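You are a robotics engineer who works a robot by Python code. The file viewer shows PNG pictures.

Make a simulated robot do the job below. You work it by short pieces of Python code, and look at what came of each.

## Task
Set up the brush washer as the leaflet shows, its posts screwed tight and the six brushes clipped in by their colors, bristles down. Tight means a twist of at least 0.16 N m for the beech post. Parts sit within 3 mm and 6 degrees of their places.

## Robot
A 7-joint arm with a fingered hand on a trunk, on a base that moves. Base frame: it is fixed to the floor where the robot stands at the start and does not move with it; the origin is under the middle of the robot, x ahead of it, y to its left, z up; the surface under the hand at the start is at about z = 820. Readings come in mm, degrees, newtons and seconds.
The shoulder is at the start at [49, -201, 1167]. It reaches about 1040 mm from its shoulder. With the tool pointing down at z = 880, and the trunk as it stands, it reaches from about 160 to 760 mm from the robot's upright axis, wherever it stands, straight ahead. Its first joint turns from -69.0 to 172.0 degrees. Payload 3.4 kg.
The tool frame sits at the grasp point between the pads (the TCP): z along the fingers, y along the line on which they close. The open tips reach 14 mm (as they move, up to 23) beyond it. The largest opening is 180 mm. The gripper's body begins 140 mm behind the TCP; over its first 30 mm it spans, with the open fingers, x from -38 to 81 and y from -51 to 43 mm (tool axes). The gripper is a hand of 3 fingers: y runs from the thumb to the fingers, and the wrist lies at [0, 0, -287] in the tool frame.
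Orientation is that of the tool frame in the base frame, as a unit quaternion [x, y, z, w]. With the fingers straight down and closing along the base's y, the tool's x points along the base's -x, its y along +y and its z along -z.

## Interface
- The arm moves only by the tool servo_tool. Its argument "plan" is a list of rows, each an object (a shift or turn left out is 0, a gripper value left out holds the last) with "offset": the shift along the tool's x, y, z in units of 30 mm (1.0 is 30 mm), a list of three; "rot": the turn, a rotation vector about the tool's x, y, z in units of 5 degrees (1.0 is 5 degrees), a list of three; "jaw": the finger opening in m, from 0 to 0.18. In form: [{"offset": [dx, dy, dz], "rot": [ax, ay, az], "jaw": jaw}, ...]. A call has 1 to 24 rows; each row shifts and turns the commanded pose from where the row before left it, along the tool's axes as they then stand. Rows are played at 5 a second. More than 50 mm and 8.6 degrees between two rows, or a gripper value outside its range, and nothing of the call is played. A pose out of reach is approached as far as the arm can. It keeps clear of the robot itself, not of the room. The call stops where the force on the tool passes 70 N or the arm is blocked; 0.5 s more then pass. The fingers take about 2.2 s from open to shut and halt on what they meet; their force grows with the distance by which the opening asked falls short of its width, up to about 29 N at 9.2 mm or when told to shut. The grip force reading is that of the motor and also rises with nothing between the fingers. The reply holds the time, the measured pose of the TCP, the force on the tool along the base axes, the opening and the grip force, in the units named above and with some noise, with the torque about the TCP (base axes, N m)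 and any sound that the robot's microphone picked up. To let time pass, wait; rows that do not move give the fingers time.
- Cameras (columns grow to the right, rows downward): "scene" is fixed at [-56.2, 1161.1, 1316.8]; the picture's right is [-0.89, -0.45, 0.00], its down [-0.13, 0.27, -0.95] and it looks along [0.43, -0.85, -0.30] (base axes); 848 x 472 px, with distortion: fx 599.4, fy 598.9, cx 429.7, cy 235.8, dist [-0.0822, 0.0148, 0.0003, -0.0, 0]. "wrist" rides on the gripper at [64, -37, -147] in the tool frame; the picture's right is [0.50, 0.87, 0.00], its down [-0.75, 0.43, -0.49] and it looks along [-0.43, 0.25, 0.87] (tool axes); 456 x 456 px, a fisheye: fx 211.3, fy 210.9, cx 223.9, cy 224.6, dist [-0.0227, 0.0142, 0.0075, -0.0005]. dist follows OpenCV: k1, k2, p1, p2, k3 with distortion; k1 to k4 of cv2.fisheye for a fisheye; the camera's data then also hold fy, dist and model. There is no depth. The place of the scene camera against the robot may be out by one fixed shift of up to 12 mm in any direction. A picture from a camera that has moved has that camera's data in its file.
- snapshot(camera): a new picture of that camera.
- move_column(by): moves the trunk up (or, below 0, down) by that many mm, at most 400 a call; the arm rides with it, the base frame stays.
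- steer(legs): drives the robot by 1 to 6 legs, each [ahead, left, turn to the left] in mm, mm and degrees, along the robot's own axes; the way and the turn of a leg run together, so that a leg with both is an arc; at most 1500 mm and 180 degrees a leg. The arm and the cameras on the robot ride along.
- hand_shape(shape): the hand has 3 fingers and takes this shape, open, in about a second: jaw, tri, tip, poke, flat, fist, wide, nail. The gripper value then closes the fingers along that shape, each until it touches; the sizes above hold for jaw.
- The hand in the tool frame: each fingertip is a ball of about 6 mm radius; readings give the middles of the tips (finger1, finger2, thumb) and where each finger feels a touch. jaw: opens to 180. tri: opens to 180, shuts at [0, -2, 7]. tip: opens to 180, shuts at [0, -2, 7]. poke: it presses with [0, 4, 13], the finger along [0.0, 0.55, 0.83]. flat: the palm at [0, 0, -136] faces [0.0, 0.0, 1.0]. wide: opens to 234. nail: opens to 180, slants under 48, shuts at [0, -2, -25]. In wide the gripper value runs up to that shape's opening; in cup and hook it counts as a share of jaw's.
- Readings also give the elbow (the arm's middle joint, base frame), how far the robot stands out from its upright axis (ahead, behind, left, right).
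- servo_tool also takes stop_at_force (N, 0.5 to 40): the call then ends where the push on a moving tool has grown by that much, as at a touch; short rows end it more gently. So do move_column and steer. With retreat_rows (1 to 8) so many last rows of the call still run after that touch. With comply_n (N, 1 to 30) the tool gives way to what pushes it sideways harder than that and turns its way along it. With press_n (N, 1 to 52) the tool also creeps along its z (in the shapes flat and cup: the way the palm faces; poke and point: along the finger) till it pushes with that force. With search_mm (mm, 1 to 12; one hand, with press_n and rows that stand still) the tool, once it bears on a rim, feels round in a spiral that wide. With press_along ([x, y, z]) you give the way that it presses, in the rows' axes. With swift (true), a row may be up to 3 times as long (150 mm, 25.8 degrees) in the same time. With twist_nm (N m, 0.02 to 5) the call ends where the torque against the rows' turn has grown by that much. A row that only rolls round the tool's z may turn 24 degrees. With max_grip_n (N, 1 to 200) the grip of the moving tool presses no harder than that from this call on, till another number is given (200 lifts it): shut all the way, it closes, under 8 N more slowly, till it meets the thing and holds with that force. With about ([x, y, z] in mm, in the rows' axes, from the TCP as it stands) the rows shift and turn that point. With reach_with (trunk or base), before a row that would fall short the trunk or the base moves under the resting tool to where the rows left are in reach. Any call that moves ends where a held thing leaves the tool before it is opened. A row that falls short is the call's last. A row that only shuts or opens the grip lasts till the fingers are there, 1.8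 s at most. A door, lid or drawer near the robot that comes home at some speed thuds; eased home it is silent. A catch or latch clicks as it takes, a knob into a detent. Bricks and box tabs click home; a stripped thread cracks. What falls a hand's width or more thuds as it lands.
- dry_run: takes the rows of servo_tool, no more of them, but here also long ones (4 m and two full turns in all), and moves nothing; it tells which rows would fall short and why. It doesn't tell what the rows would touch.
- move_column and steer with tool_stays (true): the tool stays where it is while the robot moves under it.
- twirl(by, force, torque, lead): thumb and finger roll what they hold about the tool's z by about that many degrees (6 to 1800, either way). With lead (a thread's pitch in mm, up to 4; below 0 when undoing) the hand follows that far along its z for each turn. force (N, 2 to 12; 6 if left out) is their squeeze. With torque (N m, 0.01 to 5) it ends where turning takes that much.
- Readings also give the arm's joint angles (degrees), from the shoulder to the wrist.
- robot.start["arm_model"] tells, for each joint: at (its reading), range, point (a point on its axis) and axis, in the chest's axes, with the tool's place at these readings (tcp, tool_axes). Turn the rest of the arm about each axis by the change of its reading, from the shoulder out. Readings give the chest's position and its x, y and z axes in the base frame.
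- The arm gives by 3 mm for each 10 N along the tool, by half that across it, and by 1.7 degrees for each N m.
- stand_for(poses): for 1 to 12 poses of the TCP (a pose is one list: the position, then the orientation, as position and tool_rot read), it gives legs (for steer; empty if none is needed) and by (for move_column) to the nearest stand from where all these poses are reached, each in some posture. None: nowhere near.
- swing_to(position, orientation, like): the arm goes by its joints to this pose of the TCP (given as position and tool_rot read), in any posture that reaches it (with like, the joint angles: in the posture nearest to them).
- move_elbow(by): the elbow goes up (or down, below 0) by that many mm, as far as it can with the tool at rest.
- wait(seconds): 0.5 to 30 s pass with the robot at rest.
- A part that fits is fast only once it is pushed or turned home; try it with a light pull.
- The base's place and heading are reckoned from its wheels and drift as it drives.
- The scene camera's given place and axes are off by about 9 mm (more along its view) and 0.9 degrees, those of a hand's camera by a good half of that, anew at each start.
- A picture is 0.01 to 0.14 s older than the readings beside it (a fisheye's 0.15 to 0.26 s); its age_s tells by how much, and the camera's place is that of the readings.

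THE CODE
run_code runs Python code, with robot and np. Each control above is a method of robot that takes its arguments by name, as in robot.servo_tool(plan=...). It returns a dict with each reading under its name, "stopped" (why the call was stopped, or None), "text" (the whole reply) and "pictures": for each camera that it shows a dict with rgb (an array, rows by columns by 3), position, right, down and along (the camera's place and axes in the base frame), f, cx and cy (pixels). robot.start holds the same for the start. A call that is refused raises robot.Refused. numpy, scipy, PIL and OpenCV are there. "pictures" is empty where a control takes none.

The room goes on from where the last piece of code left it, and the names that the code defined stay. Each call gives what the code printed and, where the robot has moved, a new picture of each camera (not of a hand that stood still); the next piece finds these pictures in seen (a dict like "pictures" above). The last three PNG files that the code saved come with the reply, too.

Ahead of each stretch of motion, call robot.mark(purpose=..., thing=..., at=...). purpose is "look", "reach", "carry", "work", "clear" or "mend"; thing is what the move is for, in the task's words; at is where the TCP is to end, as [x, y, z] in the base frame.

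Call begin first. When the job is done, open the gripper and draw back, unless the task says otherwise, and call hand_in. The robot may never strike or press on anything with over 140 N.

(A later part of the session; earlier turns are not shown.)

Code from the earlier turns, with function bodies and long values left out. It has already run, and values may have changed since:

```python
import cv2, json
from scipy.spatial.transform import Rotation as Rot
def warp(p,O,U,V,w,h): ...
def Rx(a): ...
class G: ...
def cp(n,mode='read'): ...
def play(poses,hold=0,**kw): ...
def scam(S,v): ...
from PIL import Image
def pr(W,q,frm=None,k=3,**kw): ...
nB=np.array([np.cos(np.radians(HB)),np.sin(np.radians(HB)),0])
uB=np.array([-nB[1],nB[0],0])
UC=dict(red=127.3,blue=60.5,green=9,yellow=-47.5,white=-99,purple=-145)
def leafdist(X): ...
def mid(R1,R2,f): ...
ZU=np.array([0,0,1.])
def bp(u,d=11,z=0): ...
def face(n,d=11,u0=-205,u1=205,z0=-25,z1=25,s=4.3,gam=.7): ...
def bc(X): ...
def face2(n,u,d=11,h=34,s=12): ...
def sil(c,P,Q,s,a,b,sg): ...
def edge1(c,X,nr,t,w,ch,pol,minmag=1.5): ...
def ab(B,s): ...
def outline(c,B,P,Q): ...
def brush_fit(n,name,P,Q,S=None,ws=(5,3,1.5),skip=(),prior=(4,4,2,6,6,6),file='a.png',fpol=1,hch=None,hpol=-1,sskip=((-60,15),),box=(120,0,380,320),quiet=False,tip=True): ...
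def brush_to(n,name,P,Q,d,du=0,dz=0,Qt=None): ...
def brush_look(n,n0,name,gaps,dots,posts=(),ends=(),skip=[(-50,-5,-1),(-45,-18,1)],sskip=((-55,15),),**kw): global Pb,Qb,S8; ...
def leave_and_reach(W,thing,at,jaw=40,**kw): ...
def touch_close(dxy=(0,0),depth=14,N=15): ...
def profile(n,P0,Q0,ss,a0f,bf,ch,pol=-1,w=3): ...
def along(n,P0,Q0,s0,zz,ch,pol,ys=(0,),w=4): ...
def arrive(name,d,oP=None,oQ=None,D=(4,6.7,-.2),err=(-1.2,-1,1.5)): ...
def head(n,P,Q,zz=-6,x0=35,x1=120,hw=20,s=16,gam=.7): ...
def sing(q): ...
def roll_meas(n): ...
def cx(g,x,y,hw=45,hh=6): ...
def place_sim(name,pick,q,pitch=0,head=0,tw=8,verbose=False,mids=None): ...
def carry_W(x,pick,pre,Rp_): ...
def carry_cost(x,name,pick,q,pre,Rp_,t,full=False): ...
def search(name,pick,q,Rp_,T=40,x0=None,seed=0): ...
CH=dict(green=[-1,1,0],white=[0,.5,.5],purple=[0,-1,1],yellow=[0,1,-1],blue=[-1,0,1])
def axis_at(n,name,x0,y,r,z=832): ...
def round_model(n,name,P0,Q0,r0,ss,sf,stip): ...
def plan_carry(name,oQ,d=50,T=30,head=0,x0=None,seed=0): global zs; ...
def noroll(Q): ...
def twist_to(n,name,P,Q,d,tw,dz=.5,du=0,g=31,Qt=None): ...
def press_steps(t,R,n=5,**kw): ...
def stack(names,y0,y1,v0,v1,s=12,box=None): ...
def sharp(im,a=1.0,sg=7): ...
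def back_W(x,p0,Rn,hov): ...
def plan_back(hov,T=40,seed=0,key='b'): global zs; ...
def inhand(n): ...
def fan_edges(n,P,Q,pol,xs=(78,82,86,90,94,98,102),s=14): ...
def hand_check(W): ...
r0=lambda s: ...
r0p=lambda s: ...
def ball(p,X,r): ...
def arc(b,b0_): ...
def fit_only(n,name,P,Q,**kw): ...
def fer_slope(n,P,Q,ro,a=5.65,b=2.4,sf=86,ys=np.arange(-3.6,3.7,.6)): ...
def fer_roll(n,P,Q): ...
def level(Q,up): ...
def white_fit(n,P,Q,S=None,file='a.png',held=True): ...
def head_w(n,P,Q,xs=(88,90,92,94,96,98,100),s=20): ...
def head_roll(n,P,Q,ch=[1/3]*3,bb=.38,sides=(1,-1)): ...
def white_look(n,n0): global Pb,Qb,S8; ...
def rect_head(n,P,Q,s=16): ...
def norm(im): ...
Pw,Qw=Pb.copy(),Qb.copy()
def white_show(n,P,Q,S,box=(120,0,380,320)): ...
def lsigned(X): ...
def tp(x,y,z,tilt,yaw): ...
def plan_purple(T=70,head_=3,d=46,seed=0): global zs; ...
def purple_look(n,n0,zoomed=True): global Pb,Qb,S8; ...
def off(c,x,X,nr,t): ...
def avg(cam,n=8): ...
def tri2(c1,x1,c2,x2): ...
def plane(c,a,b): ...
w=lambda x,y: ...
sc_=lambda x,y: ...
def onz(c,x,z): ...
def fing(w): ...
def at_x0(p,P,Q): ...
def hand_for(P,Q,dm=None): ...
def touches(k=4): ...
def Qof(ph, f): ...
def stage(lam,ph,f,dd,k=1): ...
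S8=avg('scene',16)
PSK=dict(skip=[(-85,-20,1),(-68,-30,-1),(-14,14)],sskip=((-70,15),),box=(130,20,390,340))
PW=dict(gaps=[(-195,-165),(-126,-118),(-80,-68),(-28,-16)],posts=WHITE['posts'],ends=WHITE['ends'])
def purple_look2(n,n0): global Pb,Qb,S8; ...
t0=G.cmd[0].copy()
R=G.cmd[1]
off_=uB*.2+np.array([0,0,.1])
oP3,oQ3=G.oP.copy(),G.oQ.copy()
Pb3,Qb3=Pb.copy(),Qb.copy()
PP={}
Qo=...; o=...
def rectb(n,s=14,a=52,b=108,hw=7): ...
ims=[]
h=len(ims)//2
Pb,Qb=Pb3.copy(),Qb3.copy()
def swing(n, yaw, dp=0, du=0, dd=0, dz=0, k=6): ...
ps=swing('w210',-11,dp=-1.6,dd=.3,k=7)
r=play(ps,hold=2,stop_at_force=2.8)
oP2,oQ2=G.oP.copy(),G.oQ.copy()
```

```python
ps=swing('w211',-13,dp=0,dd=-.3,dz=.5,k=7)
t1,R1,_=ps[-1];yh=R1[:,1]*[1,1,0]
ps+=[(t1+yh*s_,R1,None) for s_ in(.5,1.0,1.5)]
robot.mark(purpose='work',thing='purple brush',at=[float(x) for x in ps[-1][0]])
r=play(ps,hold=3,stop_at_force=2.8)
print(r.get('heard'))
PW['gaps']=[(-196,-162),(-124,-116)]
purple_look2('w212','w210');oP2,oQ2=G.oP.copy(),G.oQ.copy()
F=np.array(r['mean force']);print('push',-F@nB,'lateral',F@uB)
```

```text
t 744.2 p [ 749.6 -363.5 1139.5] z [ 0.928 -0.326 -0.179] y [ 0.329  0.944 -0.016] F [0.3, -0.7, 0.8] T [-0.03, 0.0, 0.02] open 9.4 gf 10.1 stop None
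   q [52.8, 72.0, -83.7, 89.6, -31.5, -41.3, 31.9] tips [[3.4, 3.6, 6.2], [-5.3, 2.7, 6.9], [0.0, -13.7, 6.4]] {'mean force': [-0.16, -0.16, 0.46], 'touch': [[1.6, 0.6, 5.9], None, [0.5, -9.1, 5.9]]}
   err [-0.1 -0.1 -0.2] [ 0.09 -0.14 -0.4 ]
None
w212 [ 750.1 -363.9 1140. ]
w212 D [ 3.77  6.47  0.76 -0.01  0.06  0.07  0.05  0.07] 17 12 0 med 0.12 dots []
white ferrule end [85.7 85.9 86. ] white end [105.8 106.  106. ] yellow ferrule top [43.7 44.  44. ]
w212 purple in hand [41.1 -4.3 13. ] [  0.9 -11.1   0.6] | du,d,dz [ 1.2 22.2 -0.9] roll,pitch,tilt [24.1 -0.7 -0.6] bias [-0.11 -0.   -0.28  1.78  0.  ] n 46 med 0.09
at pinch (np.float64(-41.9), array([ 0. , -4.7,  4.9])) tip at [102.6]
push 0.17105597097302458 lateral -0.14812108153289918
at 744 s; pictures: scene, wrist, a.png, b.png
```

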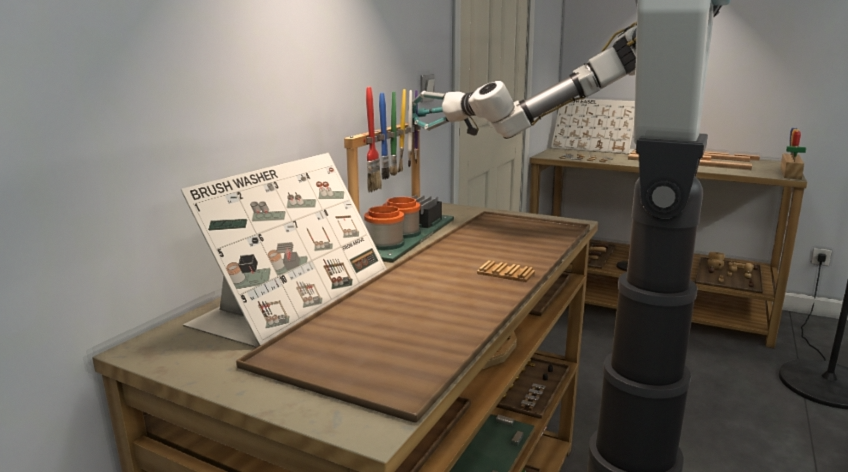

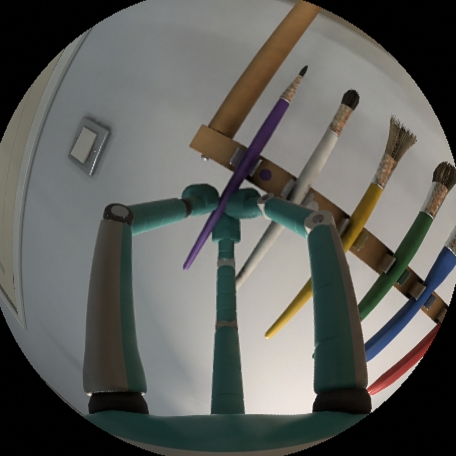

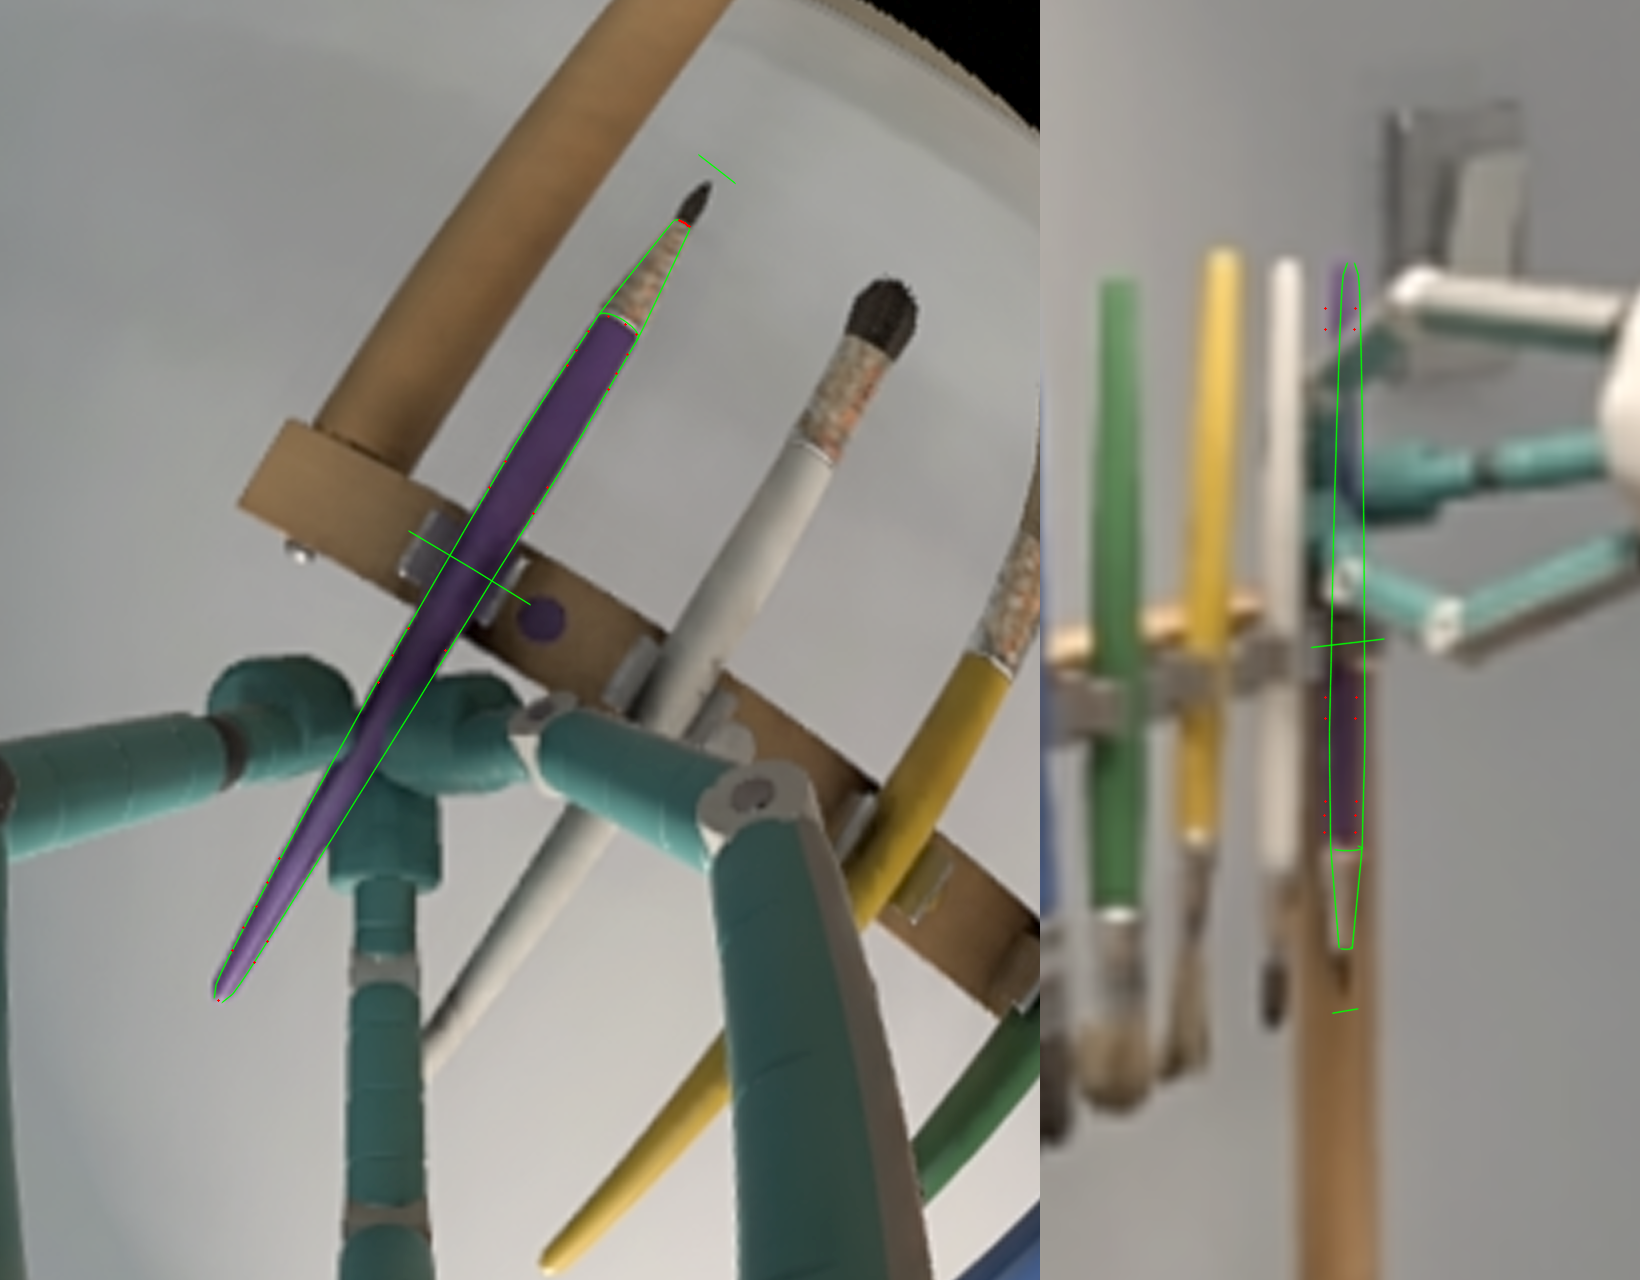

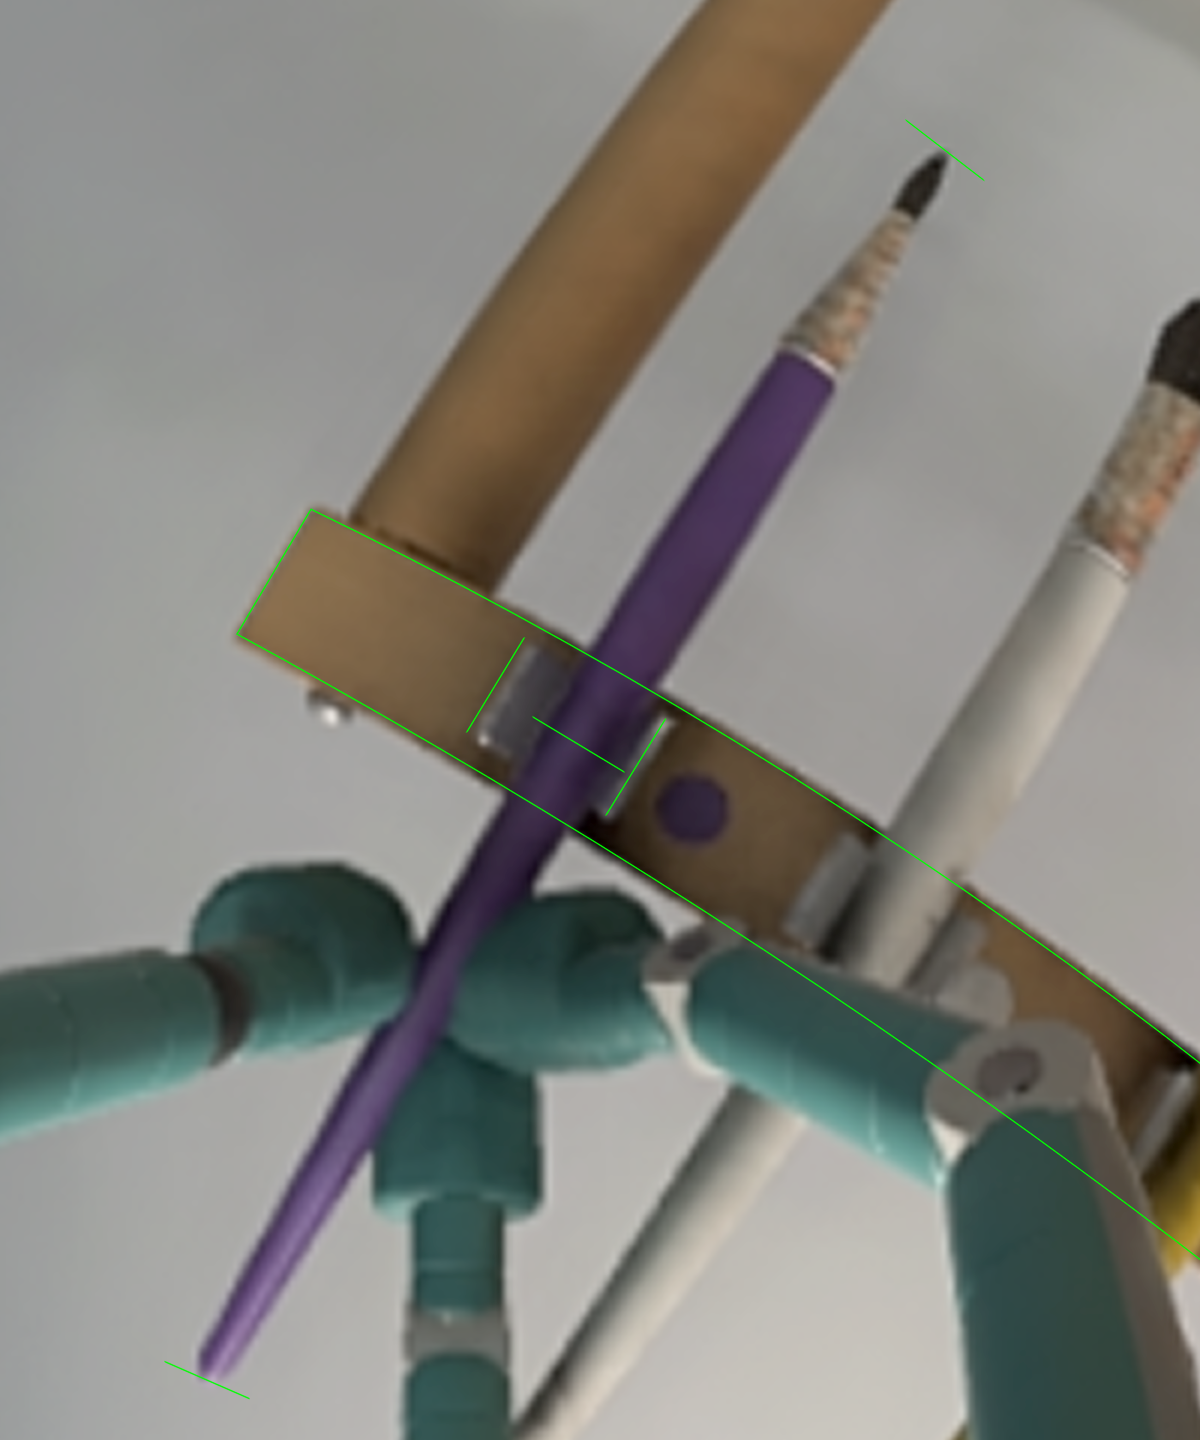

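```python
t0,R1=G.cmd;yh=R1[:,1]*[1,1,0];v=yh*1.5+nB*1.0+[0,0,-.5]
ps=[(t0+v*f,R1,None) for f in(.33,.67,1)]
robot.mark(purpose='work',thing='purple brush',at=[float(x) for x in ps[-1][0]])
r=play(ps,hold=4,stop_at_force=2.8)
print(r.get('heard'))
purple_look2('w213','w212');oP2,oQ2=G.oP.copy(),G.oQ.copy()
F=np.array(r['mean force']);print('push',-F@nB,'lateral',F@uB)
```

```text
t 745.8 p [ 751.3 -362.  1140. ] z [ 0.929 -0.325 -0.176] y [ 0.327  0.945 -0.017] F [-1.6, -2.4, 0.6] T [-0.04, 0.0, 0.0] open 9.4 gf 10.1 stop None
   q [52.8, 71.7, -83.6, 89.5, -31.3, -41.6, 31.5] tips [[3.0, 2.1, 6.2], [-5.3, 2.7, 6.9], [0.0, -13.7, 6.4]] {'mean force': [-0.4, -2.07, 1.22], 'touch': [None, None, [0.4, -9.7, 6.1]]}
   err [ 0.1 -0.1  0.8] [-0.01 -0.29 -0.31]
None
w213 [ 751.5 -362.4 1140. ]
w213 D [3.66 6.08 0.51 0.02 0.   0.06 0.09 0.13] 19 12 0 med 0.31 dots []
white ferrule end [84.7 84.9 85. ] white end [104.5 104.7 104.7] yellow ferrule top [43.4 43.5 43.5]
w213 purple in hand [40.8 -5.7 12.4] [-0.5 -9.1 -0.8] | du,d,dz [ 1.1 21.7 -0.5] roll,pitch,tilt [22.7  1.4 -1.5] bias [-0.11 -0.    1.04  1.86  0.  ] n 49 med 0.1
at pinch (np.float64(-41.3), array([ 0. , -5.2,  5.8])) tip at [102.]
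push 0.5473313816982159 lateral -2.0360079465975374
at 746 s; pictures: scene, wrist, a.png, b.png
```

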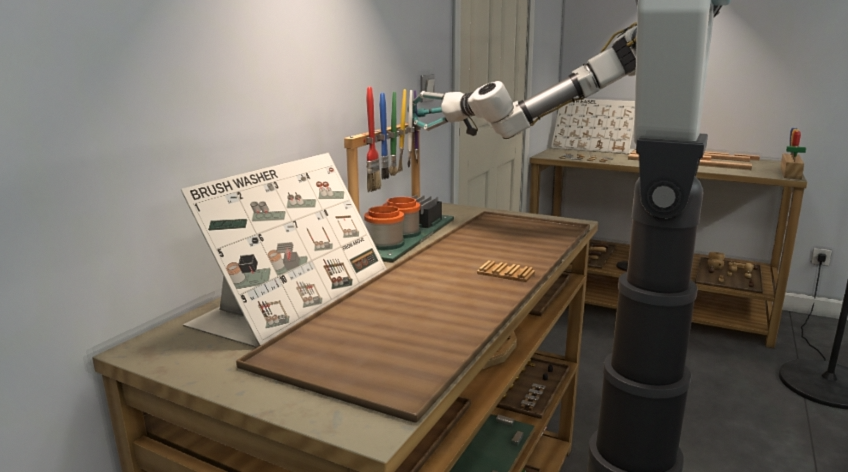

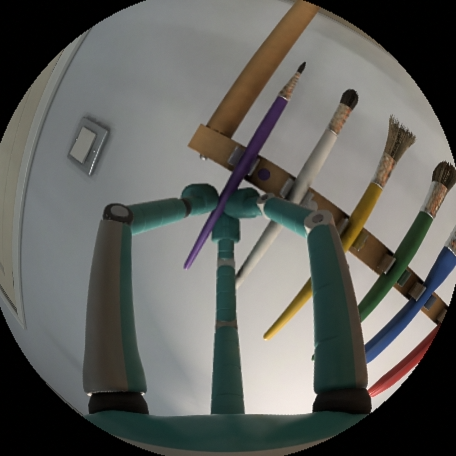

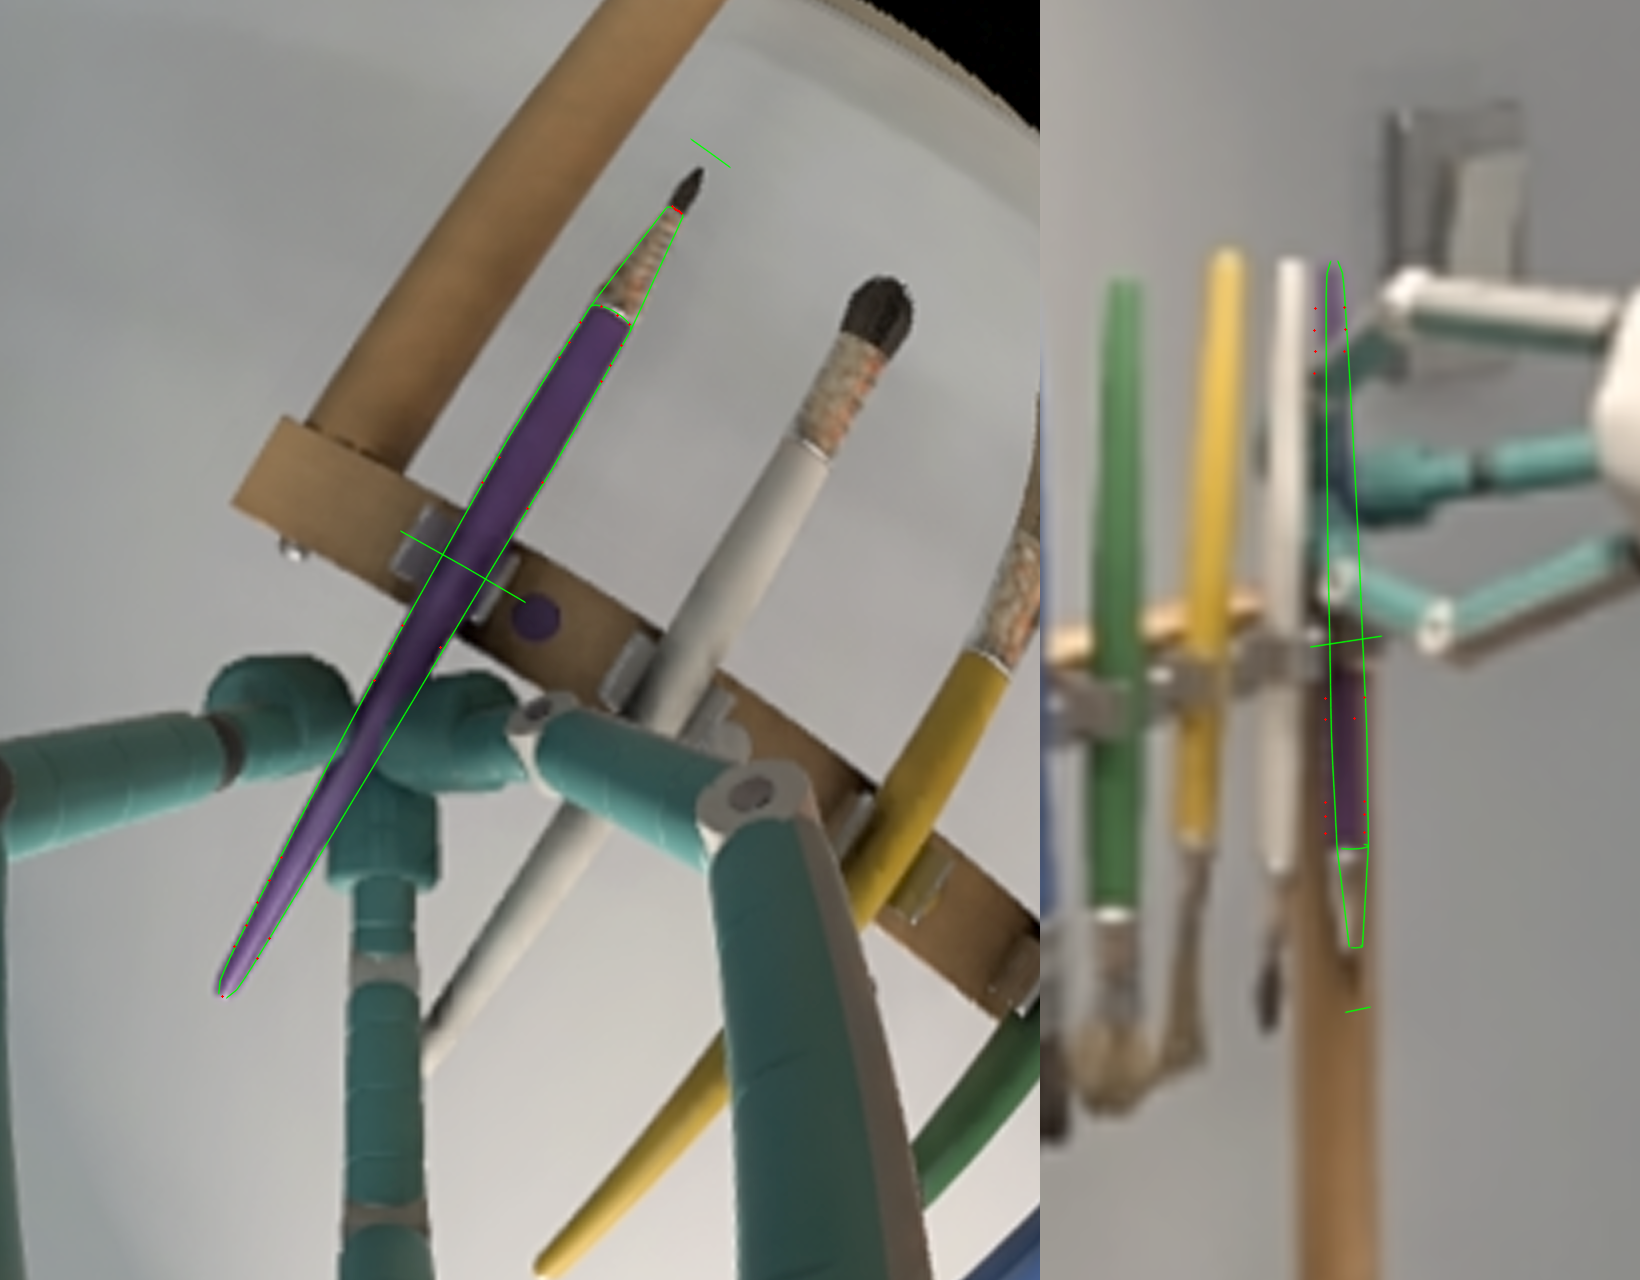

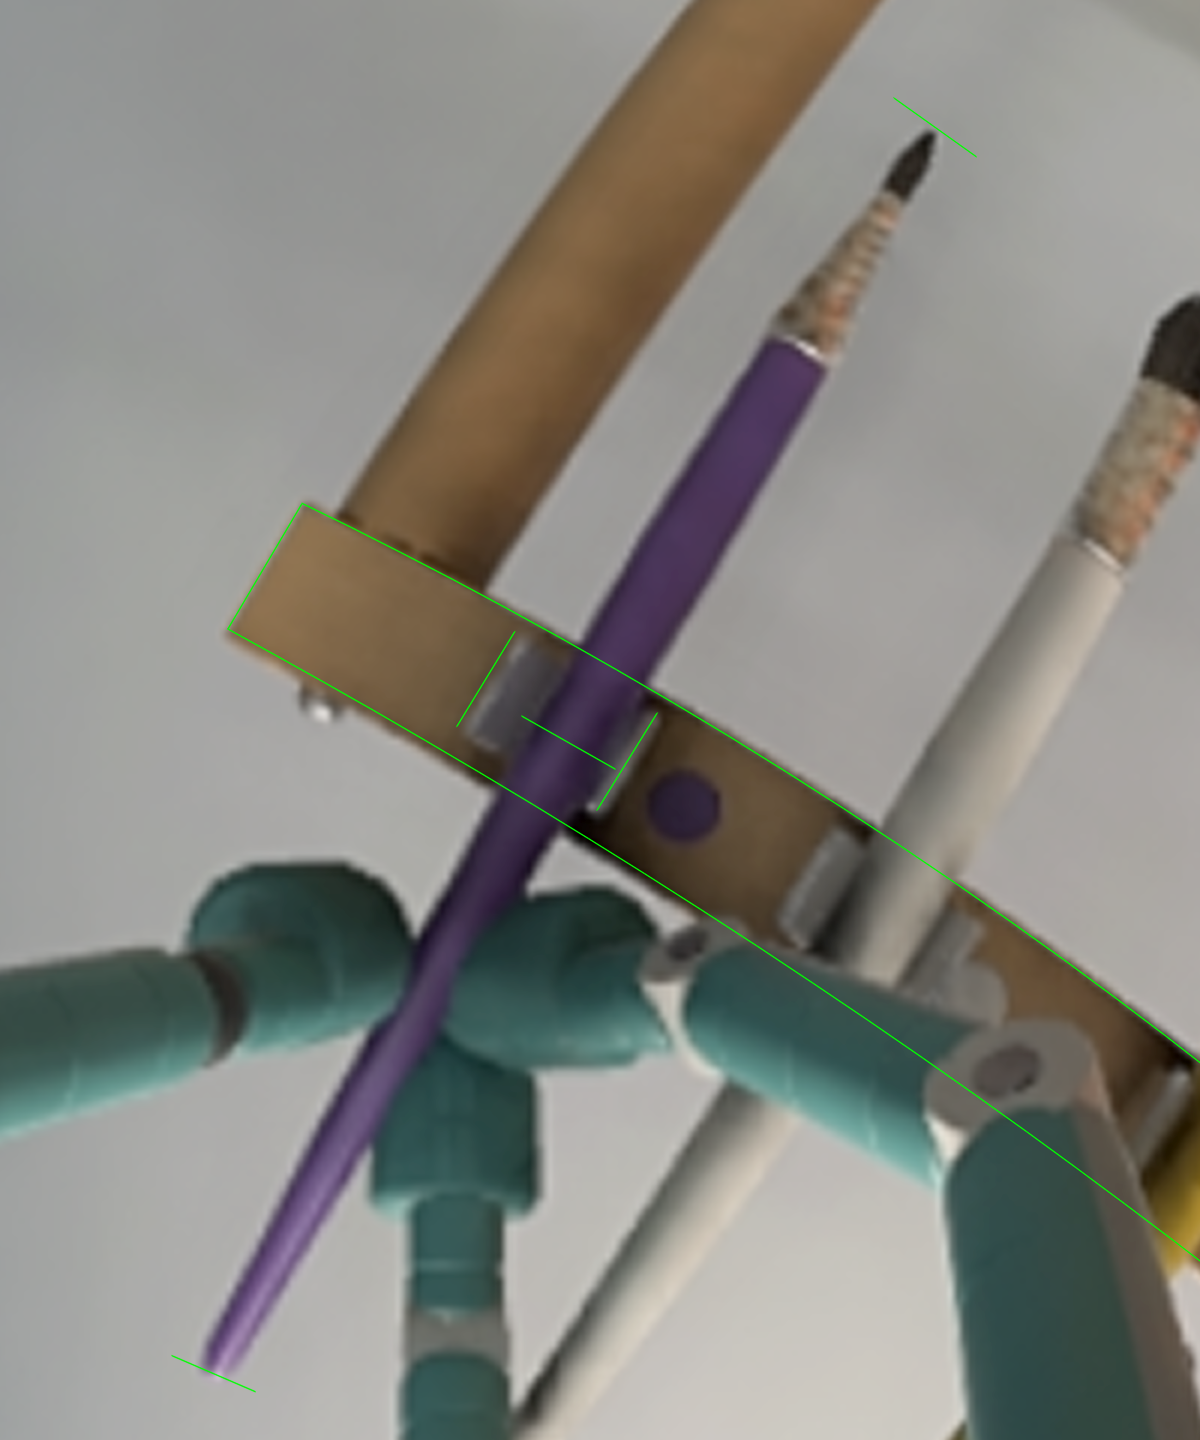

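```python
t0,R1=G.cmd;yh=R1[:,1]*[1,1,0]
p=cp('w213');C=t0+(Pb-p['P']);ps=[]
for s_,y_,z_,a in((.5,1.2,0,0),(2,2.2,-.2,0),(5,2.6,-.5,-.7),(9,2.7,-.9,-1.8),(12.5,2.7,-1.2,-2.7),(14,2.7,-1.3,-3)):
    d_=Rot.from_rotvec(ZU*np.radians(a)).as_matrix();ps.append((C+d_@(t0-C)-nB*s_-uB*y_+[0,0,z_],d_@R1,None))
robot.mark(purpose='mend',thing='purple brush',at=[float(x) for x in ps[-1][0]])
r=play(ps,hold=2)
print(r.get('heard'))
purple_look2('w214','w212');oP2,oQ2=G.oP.copy(),G.oQ.copy()
```

```text
t 748.0 p [ 738.8 -366.1 1138.2] z [ 0.912 -0.372 -0.175] y [ 0.374  0.927 -0.02 ] F [0.1, -0.5, -0.5] T [-0.01, 0.01, -0.01] open 9.3 gf 10.0 stop None
   q [51.9, 72.1, -83.8, 92.0, -29.3, -46.3, 30.1] tips [[3.4, 2.9, 6.2], [-5.3, 2.7, 6.9], [0.0, -13.7, 6.4]] {'mean force': [0.02, 0.27, -0.07], 'touch': [None, None, [-0.4, -9.5, 5.6]]}
   err [ 1.  -0.6  0.3] [-0.19 -0.24 -0.19]
None
w214 [ 738.4 -364.6 1137.2]
w214 D [ 3.8   6.29  0.84  0.01 -0.02  0.04  0.16  0.09] 17 12 0 med 0.22 dots []
white ferrule end [84.9 85.2 85.2] white end [105.  105.4 105.3] yellow ferrule top [43.2 43.1 43. ]
w214 purple in hand [40.  -2.9 15.2] [ -1.4 -14.1   2.4] | du,d,dz [ 0.  31.2 -2.2] roll,pitch,tilt [24.7 -4.2  0.4] bias [-0.03 -0.   -0.11  1.53  0.  ] n 45 med 0.08
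at pinch (np.float64(-41.2), array([ 0. , -4.8,  5.2])) tip at [102.6]
at 748 s; pictures: scene, wrist, a.png, b.png
```

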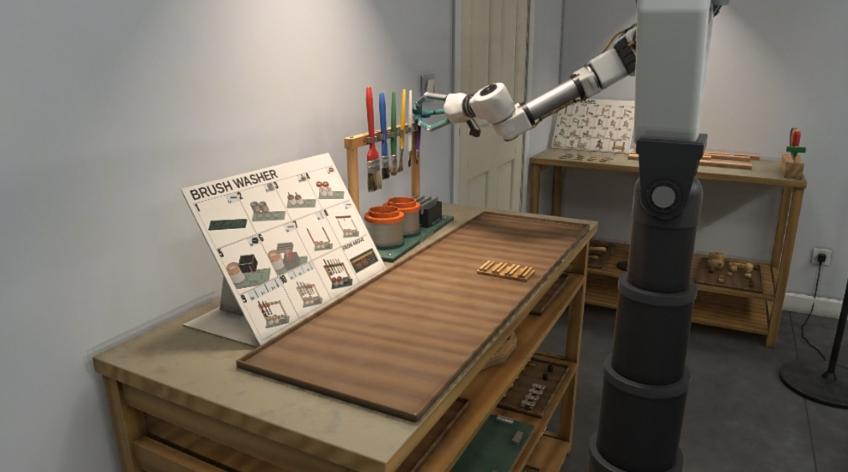

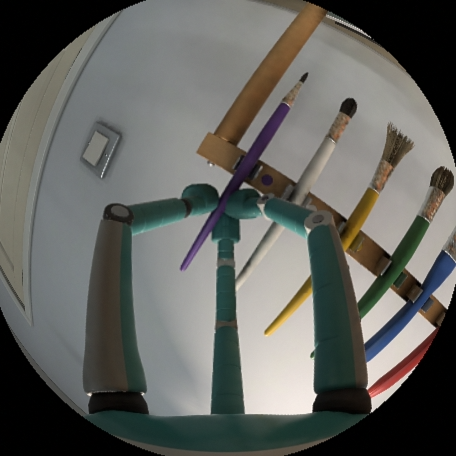

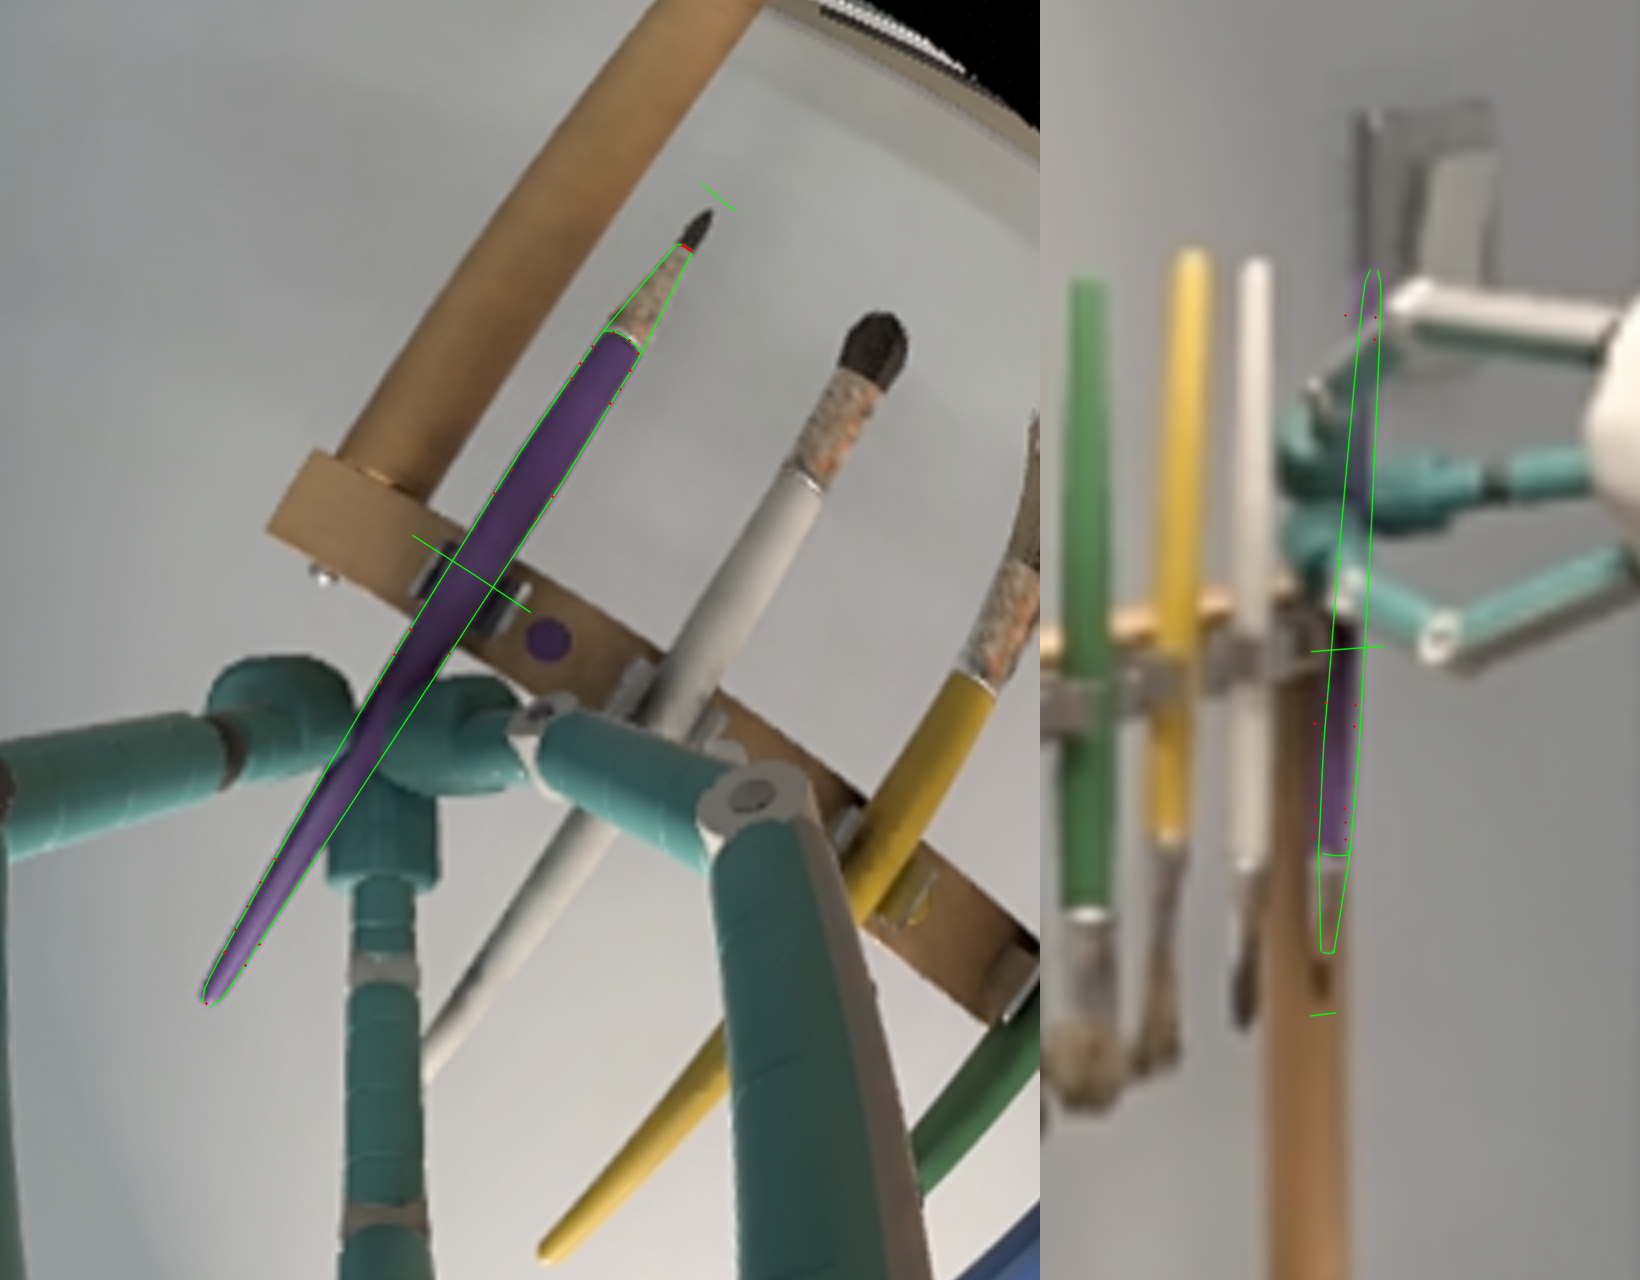

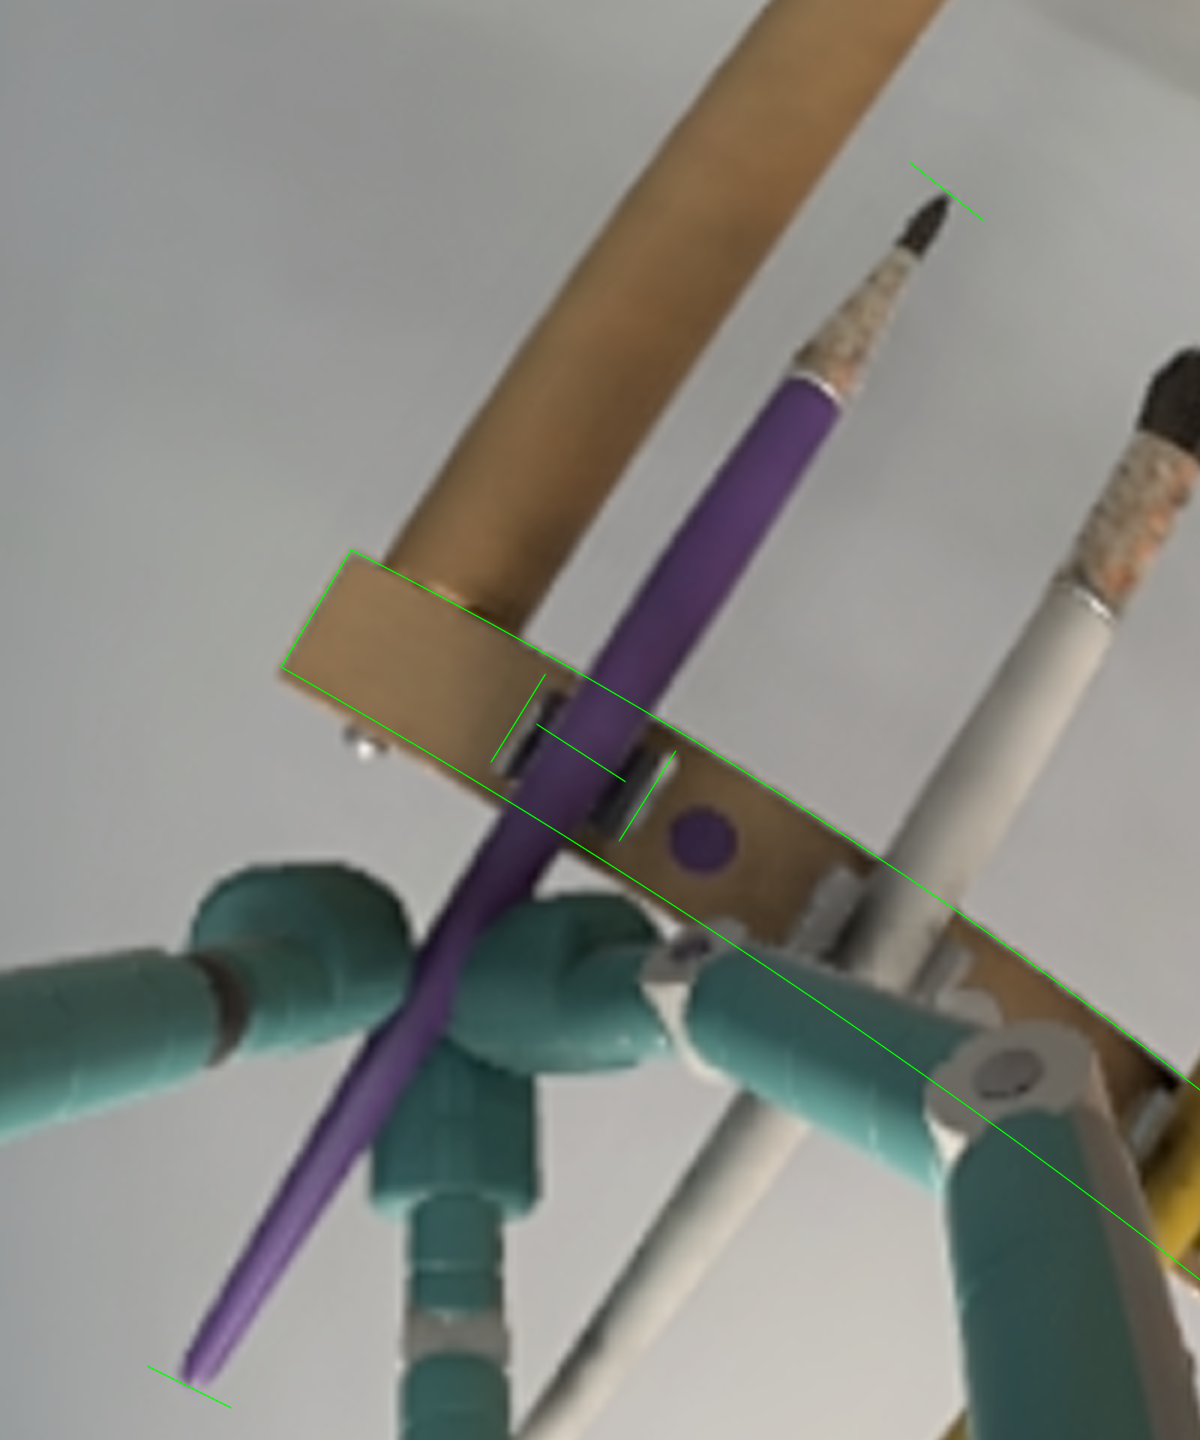

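```python
ps=swing('w214',0,dp=4.4,dd=5.5,dz=.9,k=4)
robot.mark(purpose='mend',thing='purple brush',at=[float(x) for x in ps[-1][0]])
r=play(ps,hold=2)
PW['gaps']=[(-196,-162)]
purple_look2('w215','w212');oP2,oQ2=G.oP.copy(),G.oQ.copy()
def scene_top(S,P,Q,ch,pol):
    c=scam(S,G.sv);v=P-c['position'];v/=np.linalg.norm(v);side=np.cross(v,Q[:,0]);side/=np.linalg.norm(side);s=4
    f=(warp(c,P+Q[:,0]*-122-side*3,Q[:,0]/s,side/s,30*s,6*s).astype(float)@np.array(ch,float)).mean(0);f=(f-f[:16].mean())/(f[-24:].mean()-f[:16].mean())
    return -122+np.argmax(f>.5)/s
print('scene tops: purple',scene_top(S8,bp(UC['purple'],bc(Pb)[1],0),Qb,CH['purple'],1),'white',scene_top(S8,bp(UC['white'],22.3,0),Qw,[1/3]*3,1))
```

```text
t 749.3 p [ 736.7 -366.4 1139.7] z [ 0.896 -0.372 -0.243] y [ 0.371  0.927 -0.053] F [-0.1, 0.5, -0.5] T [0.01, -0.02, 0.0] open 9.3 gf 10.0 stop None
   q [54.2, 73.3, -84.4, 94.9, -21.1, -45.7, 21.7] tips [[3.4, 2.9, 6.2], [-5.3, 2.7, 6.9], [0.0, -13.7, 6.4]] {'mean force': [0.08, 0.03, -0.06], 'touch': [None, None, [-0.1, -9.4, 6.4]]}
   err [ 1.1 -0.7  0.6] [-0.19 -0.25 -0.13]
w215 [ 737.1 -366.  1138.2]
w215 D [ 3.75  6.82 -0.06  0.03  0.06  0.08 -0.15  0.16] 11 12 0 med 0.13 dots []
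white ferrule end [87.2 87.5 87.5] white end [107.5 107.7 107.8] yellow ferrule top [45.1 45.1 45. ]
w215 purple in hand [39.3 -2.9 15.2] [ -3.1 -13.4   2.1] | du,d,dz [-0.1 36.1 -1.5] roll,pitch,tilt [23.   1.  -0.4] bias [-0.11 -0.   -0.41  1.67  0.  ] n 44 med 0.1
at pinch (np.float64(-40.5), array([ 0. , -4.6,  5.8])) tip at [101.2]
scene tops: purple -107.75 white -109.0
at 749 s; pictures: scene, wrist, a.png, b.png
```

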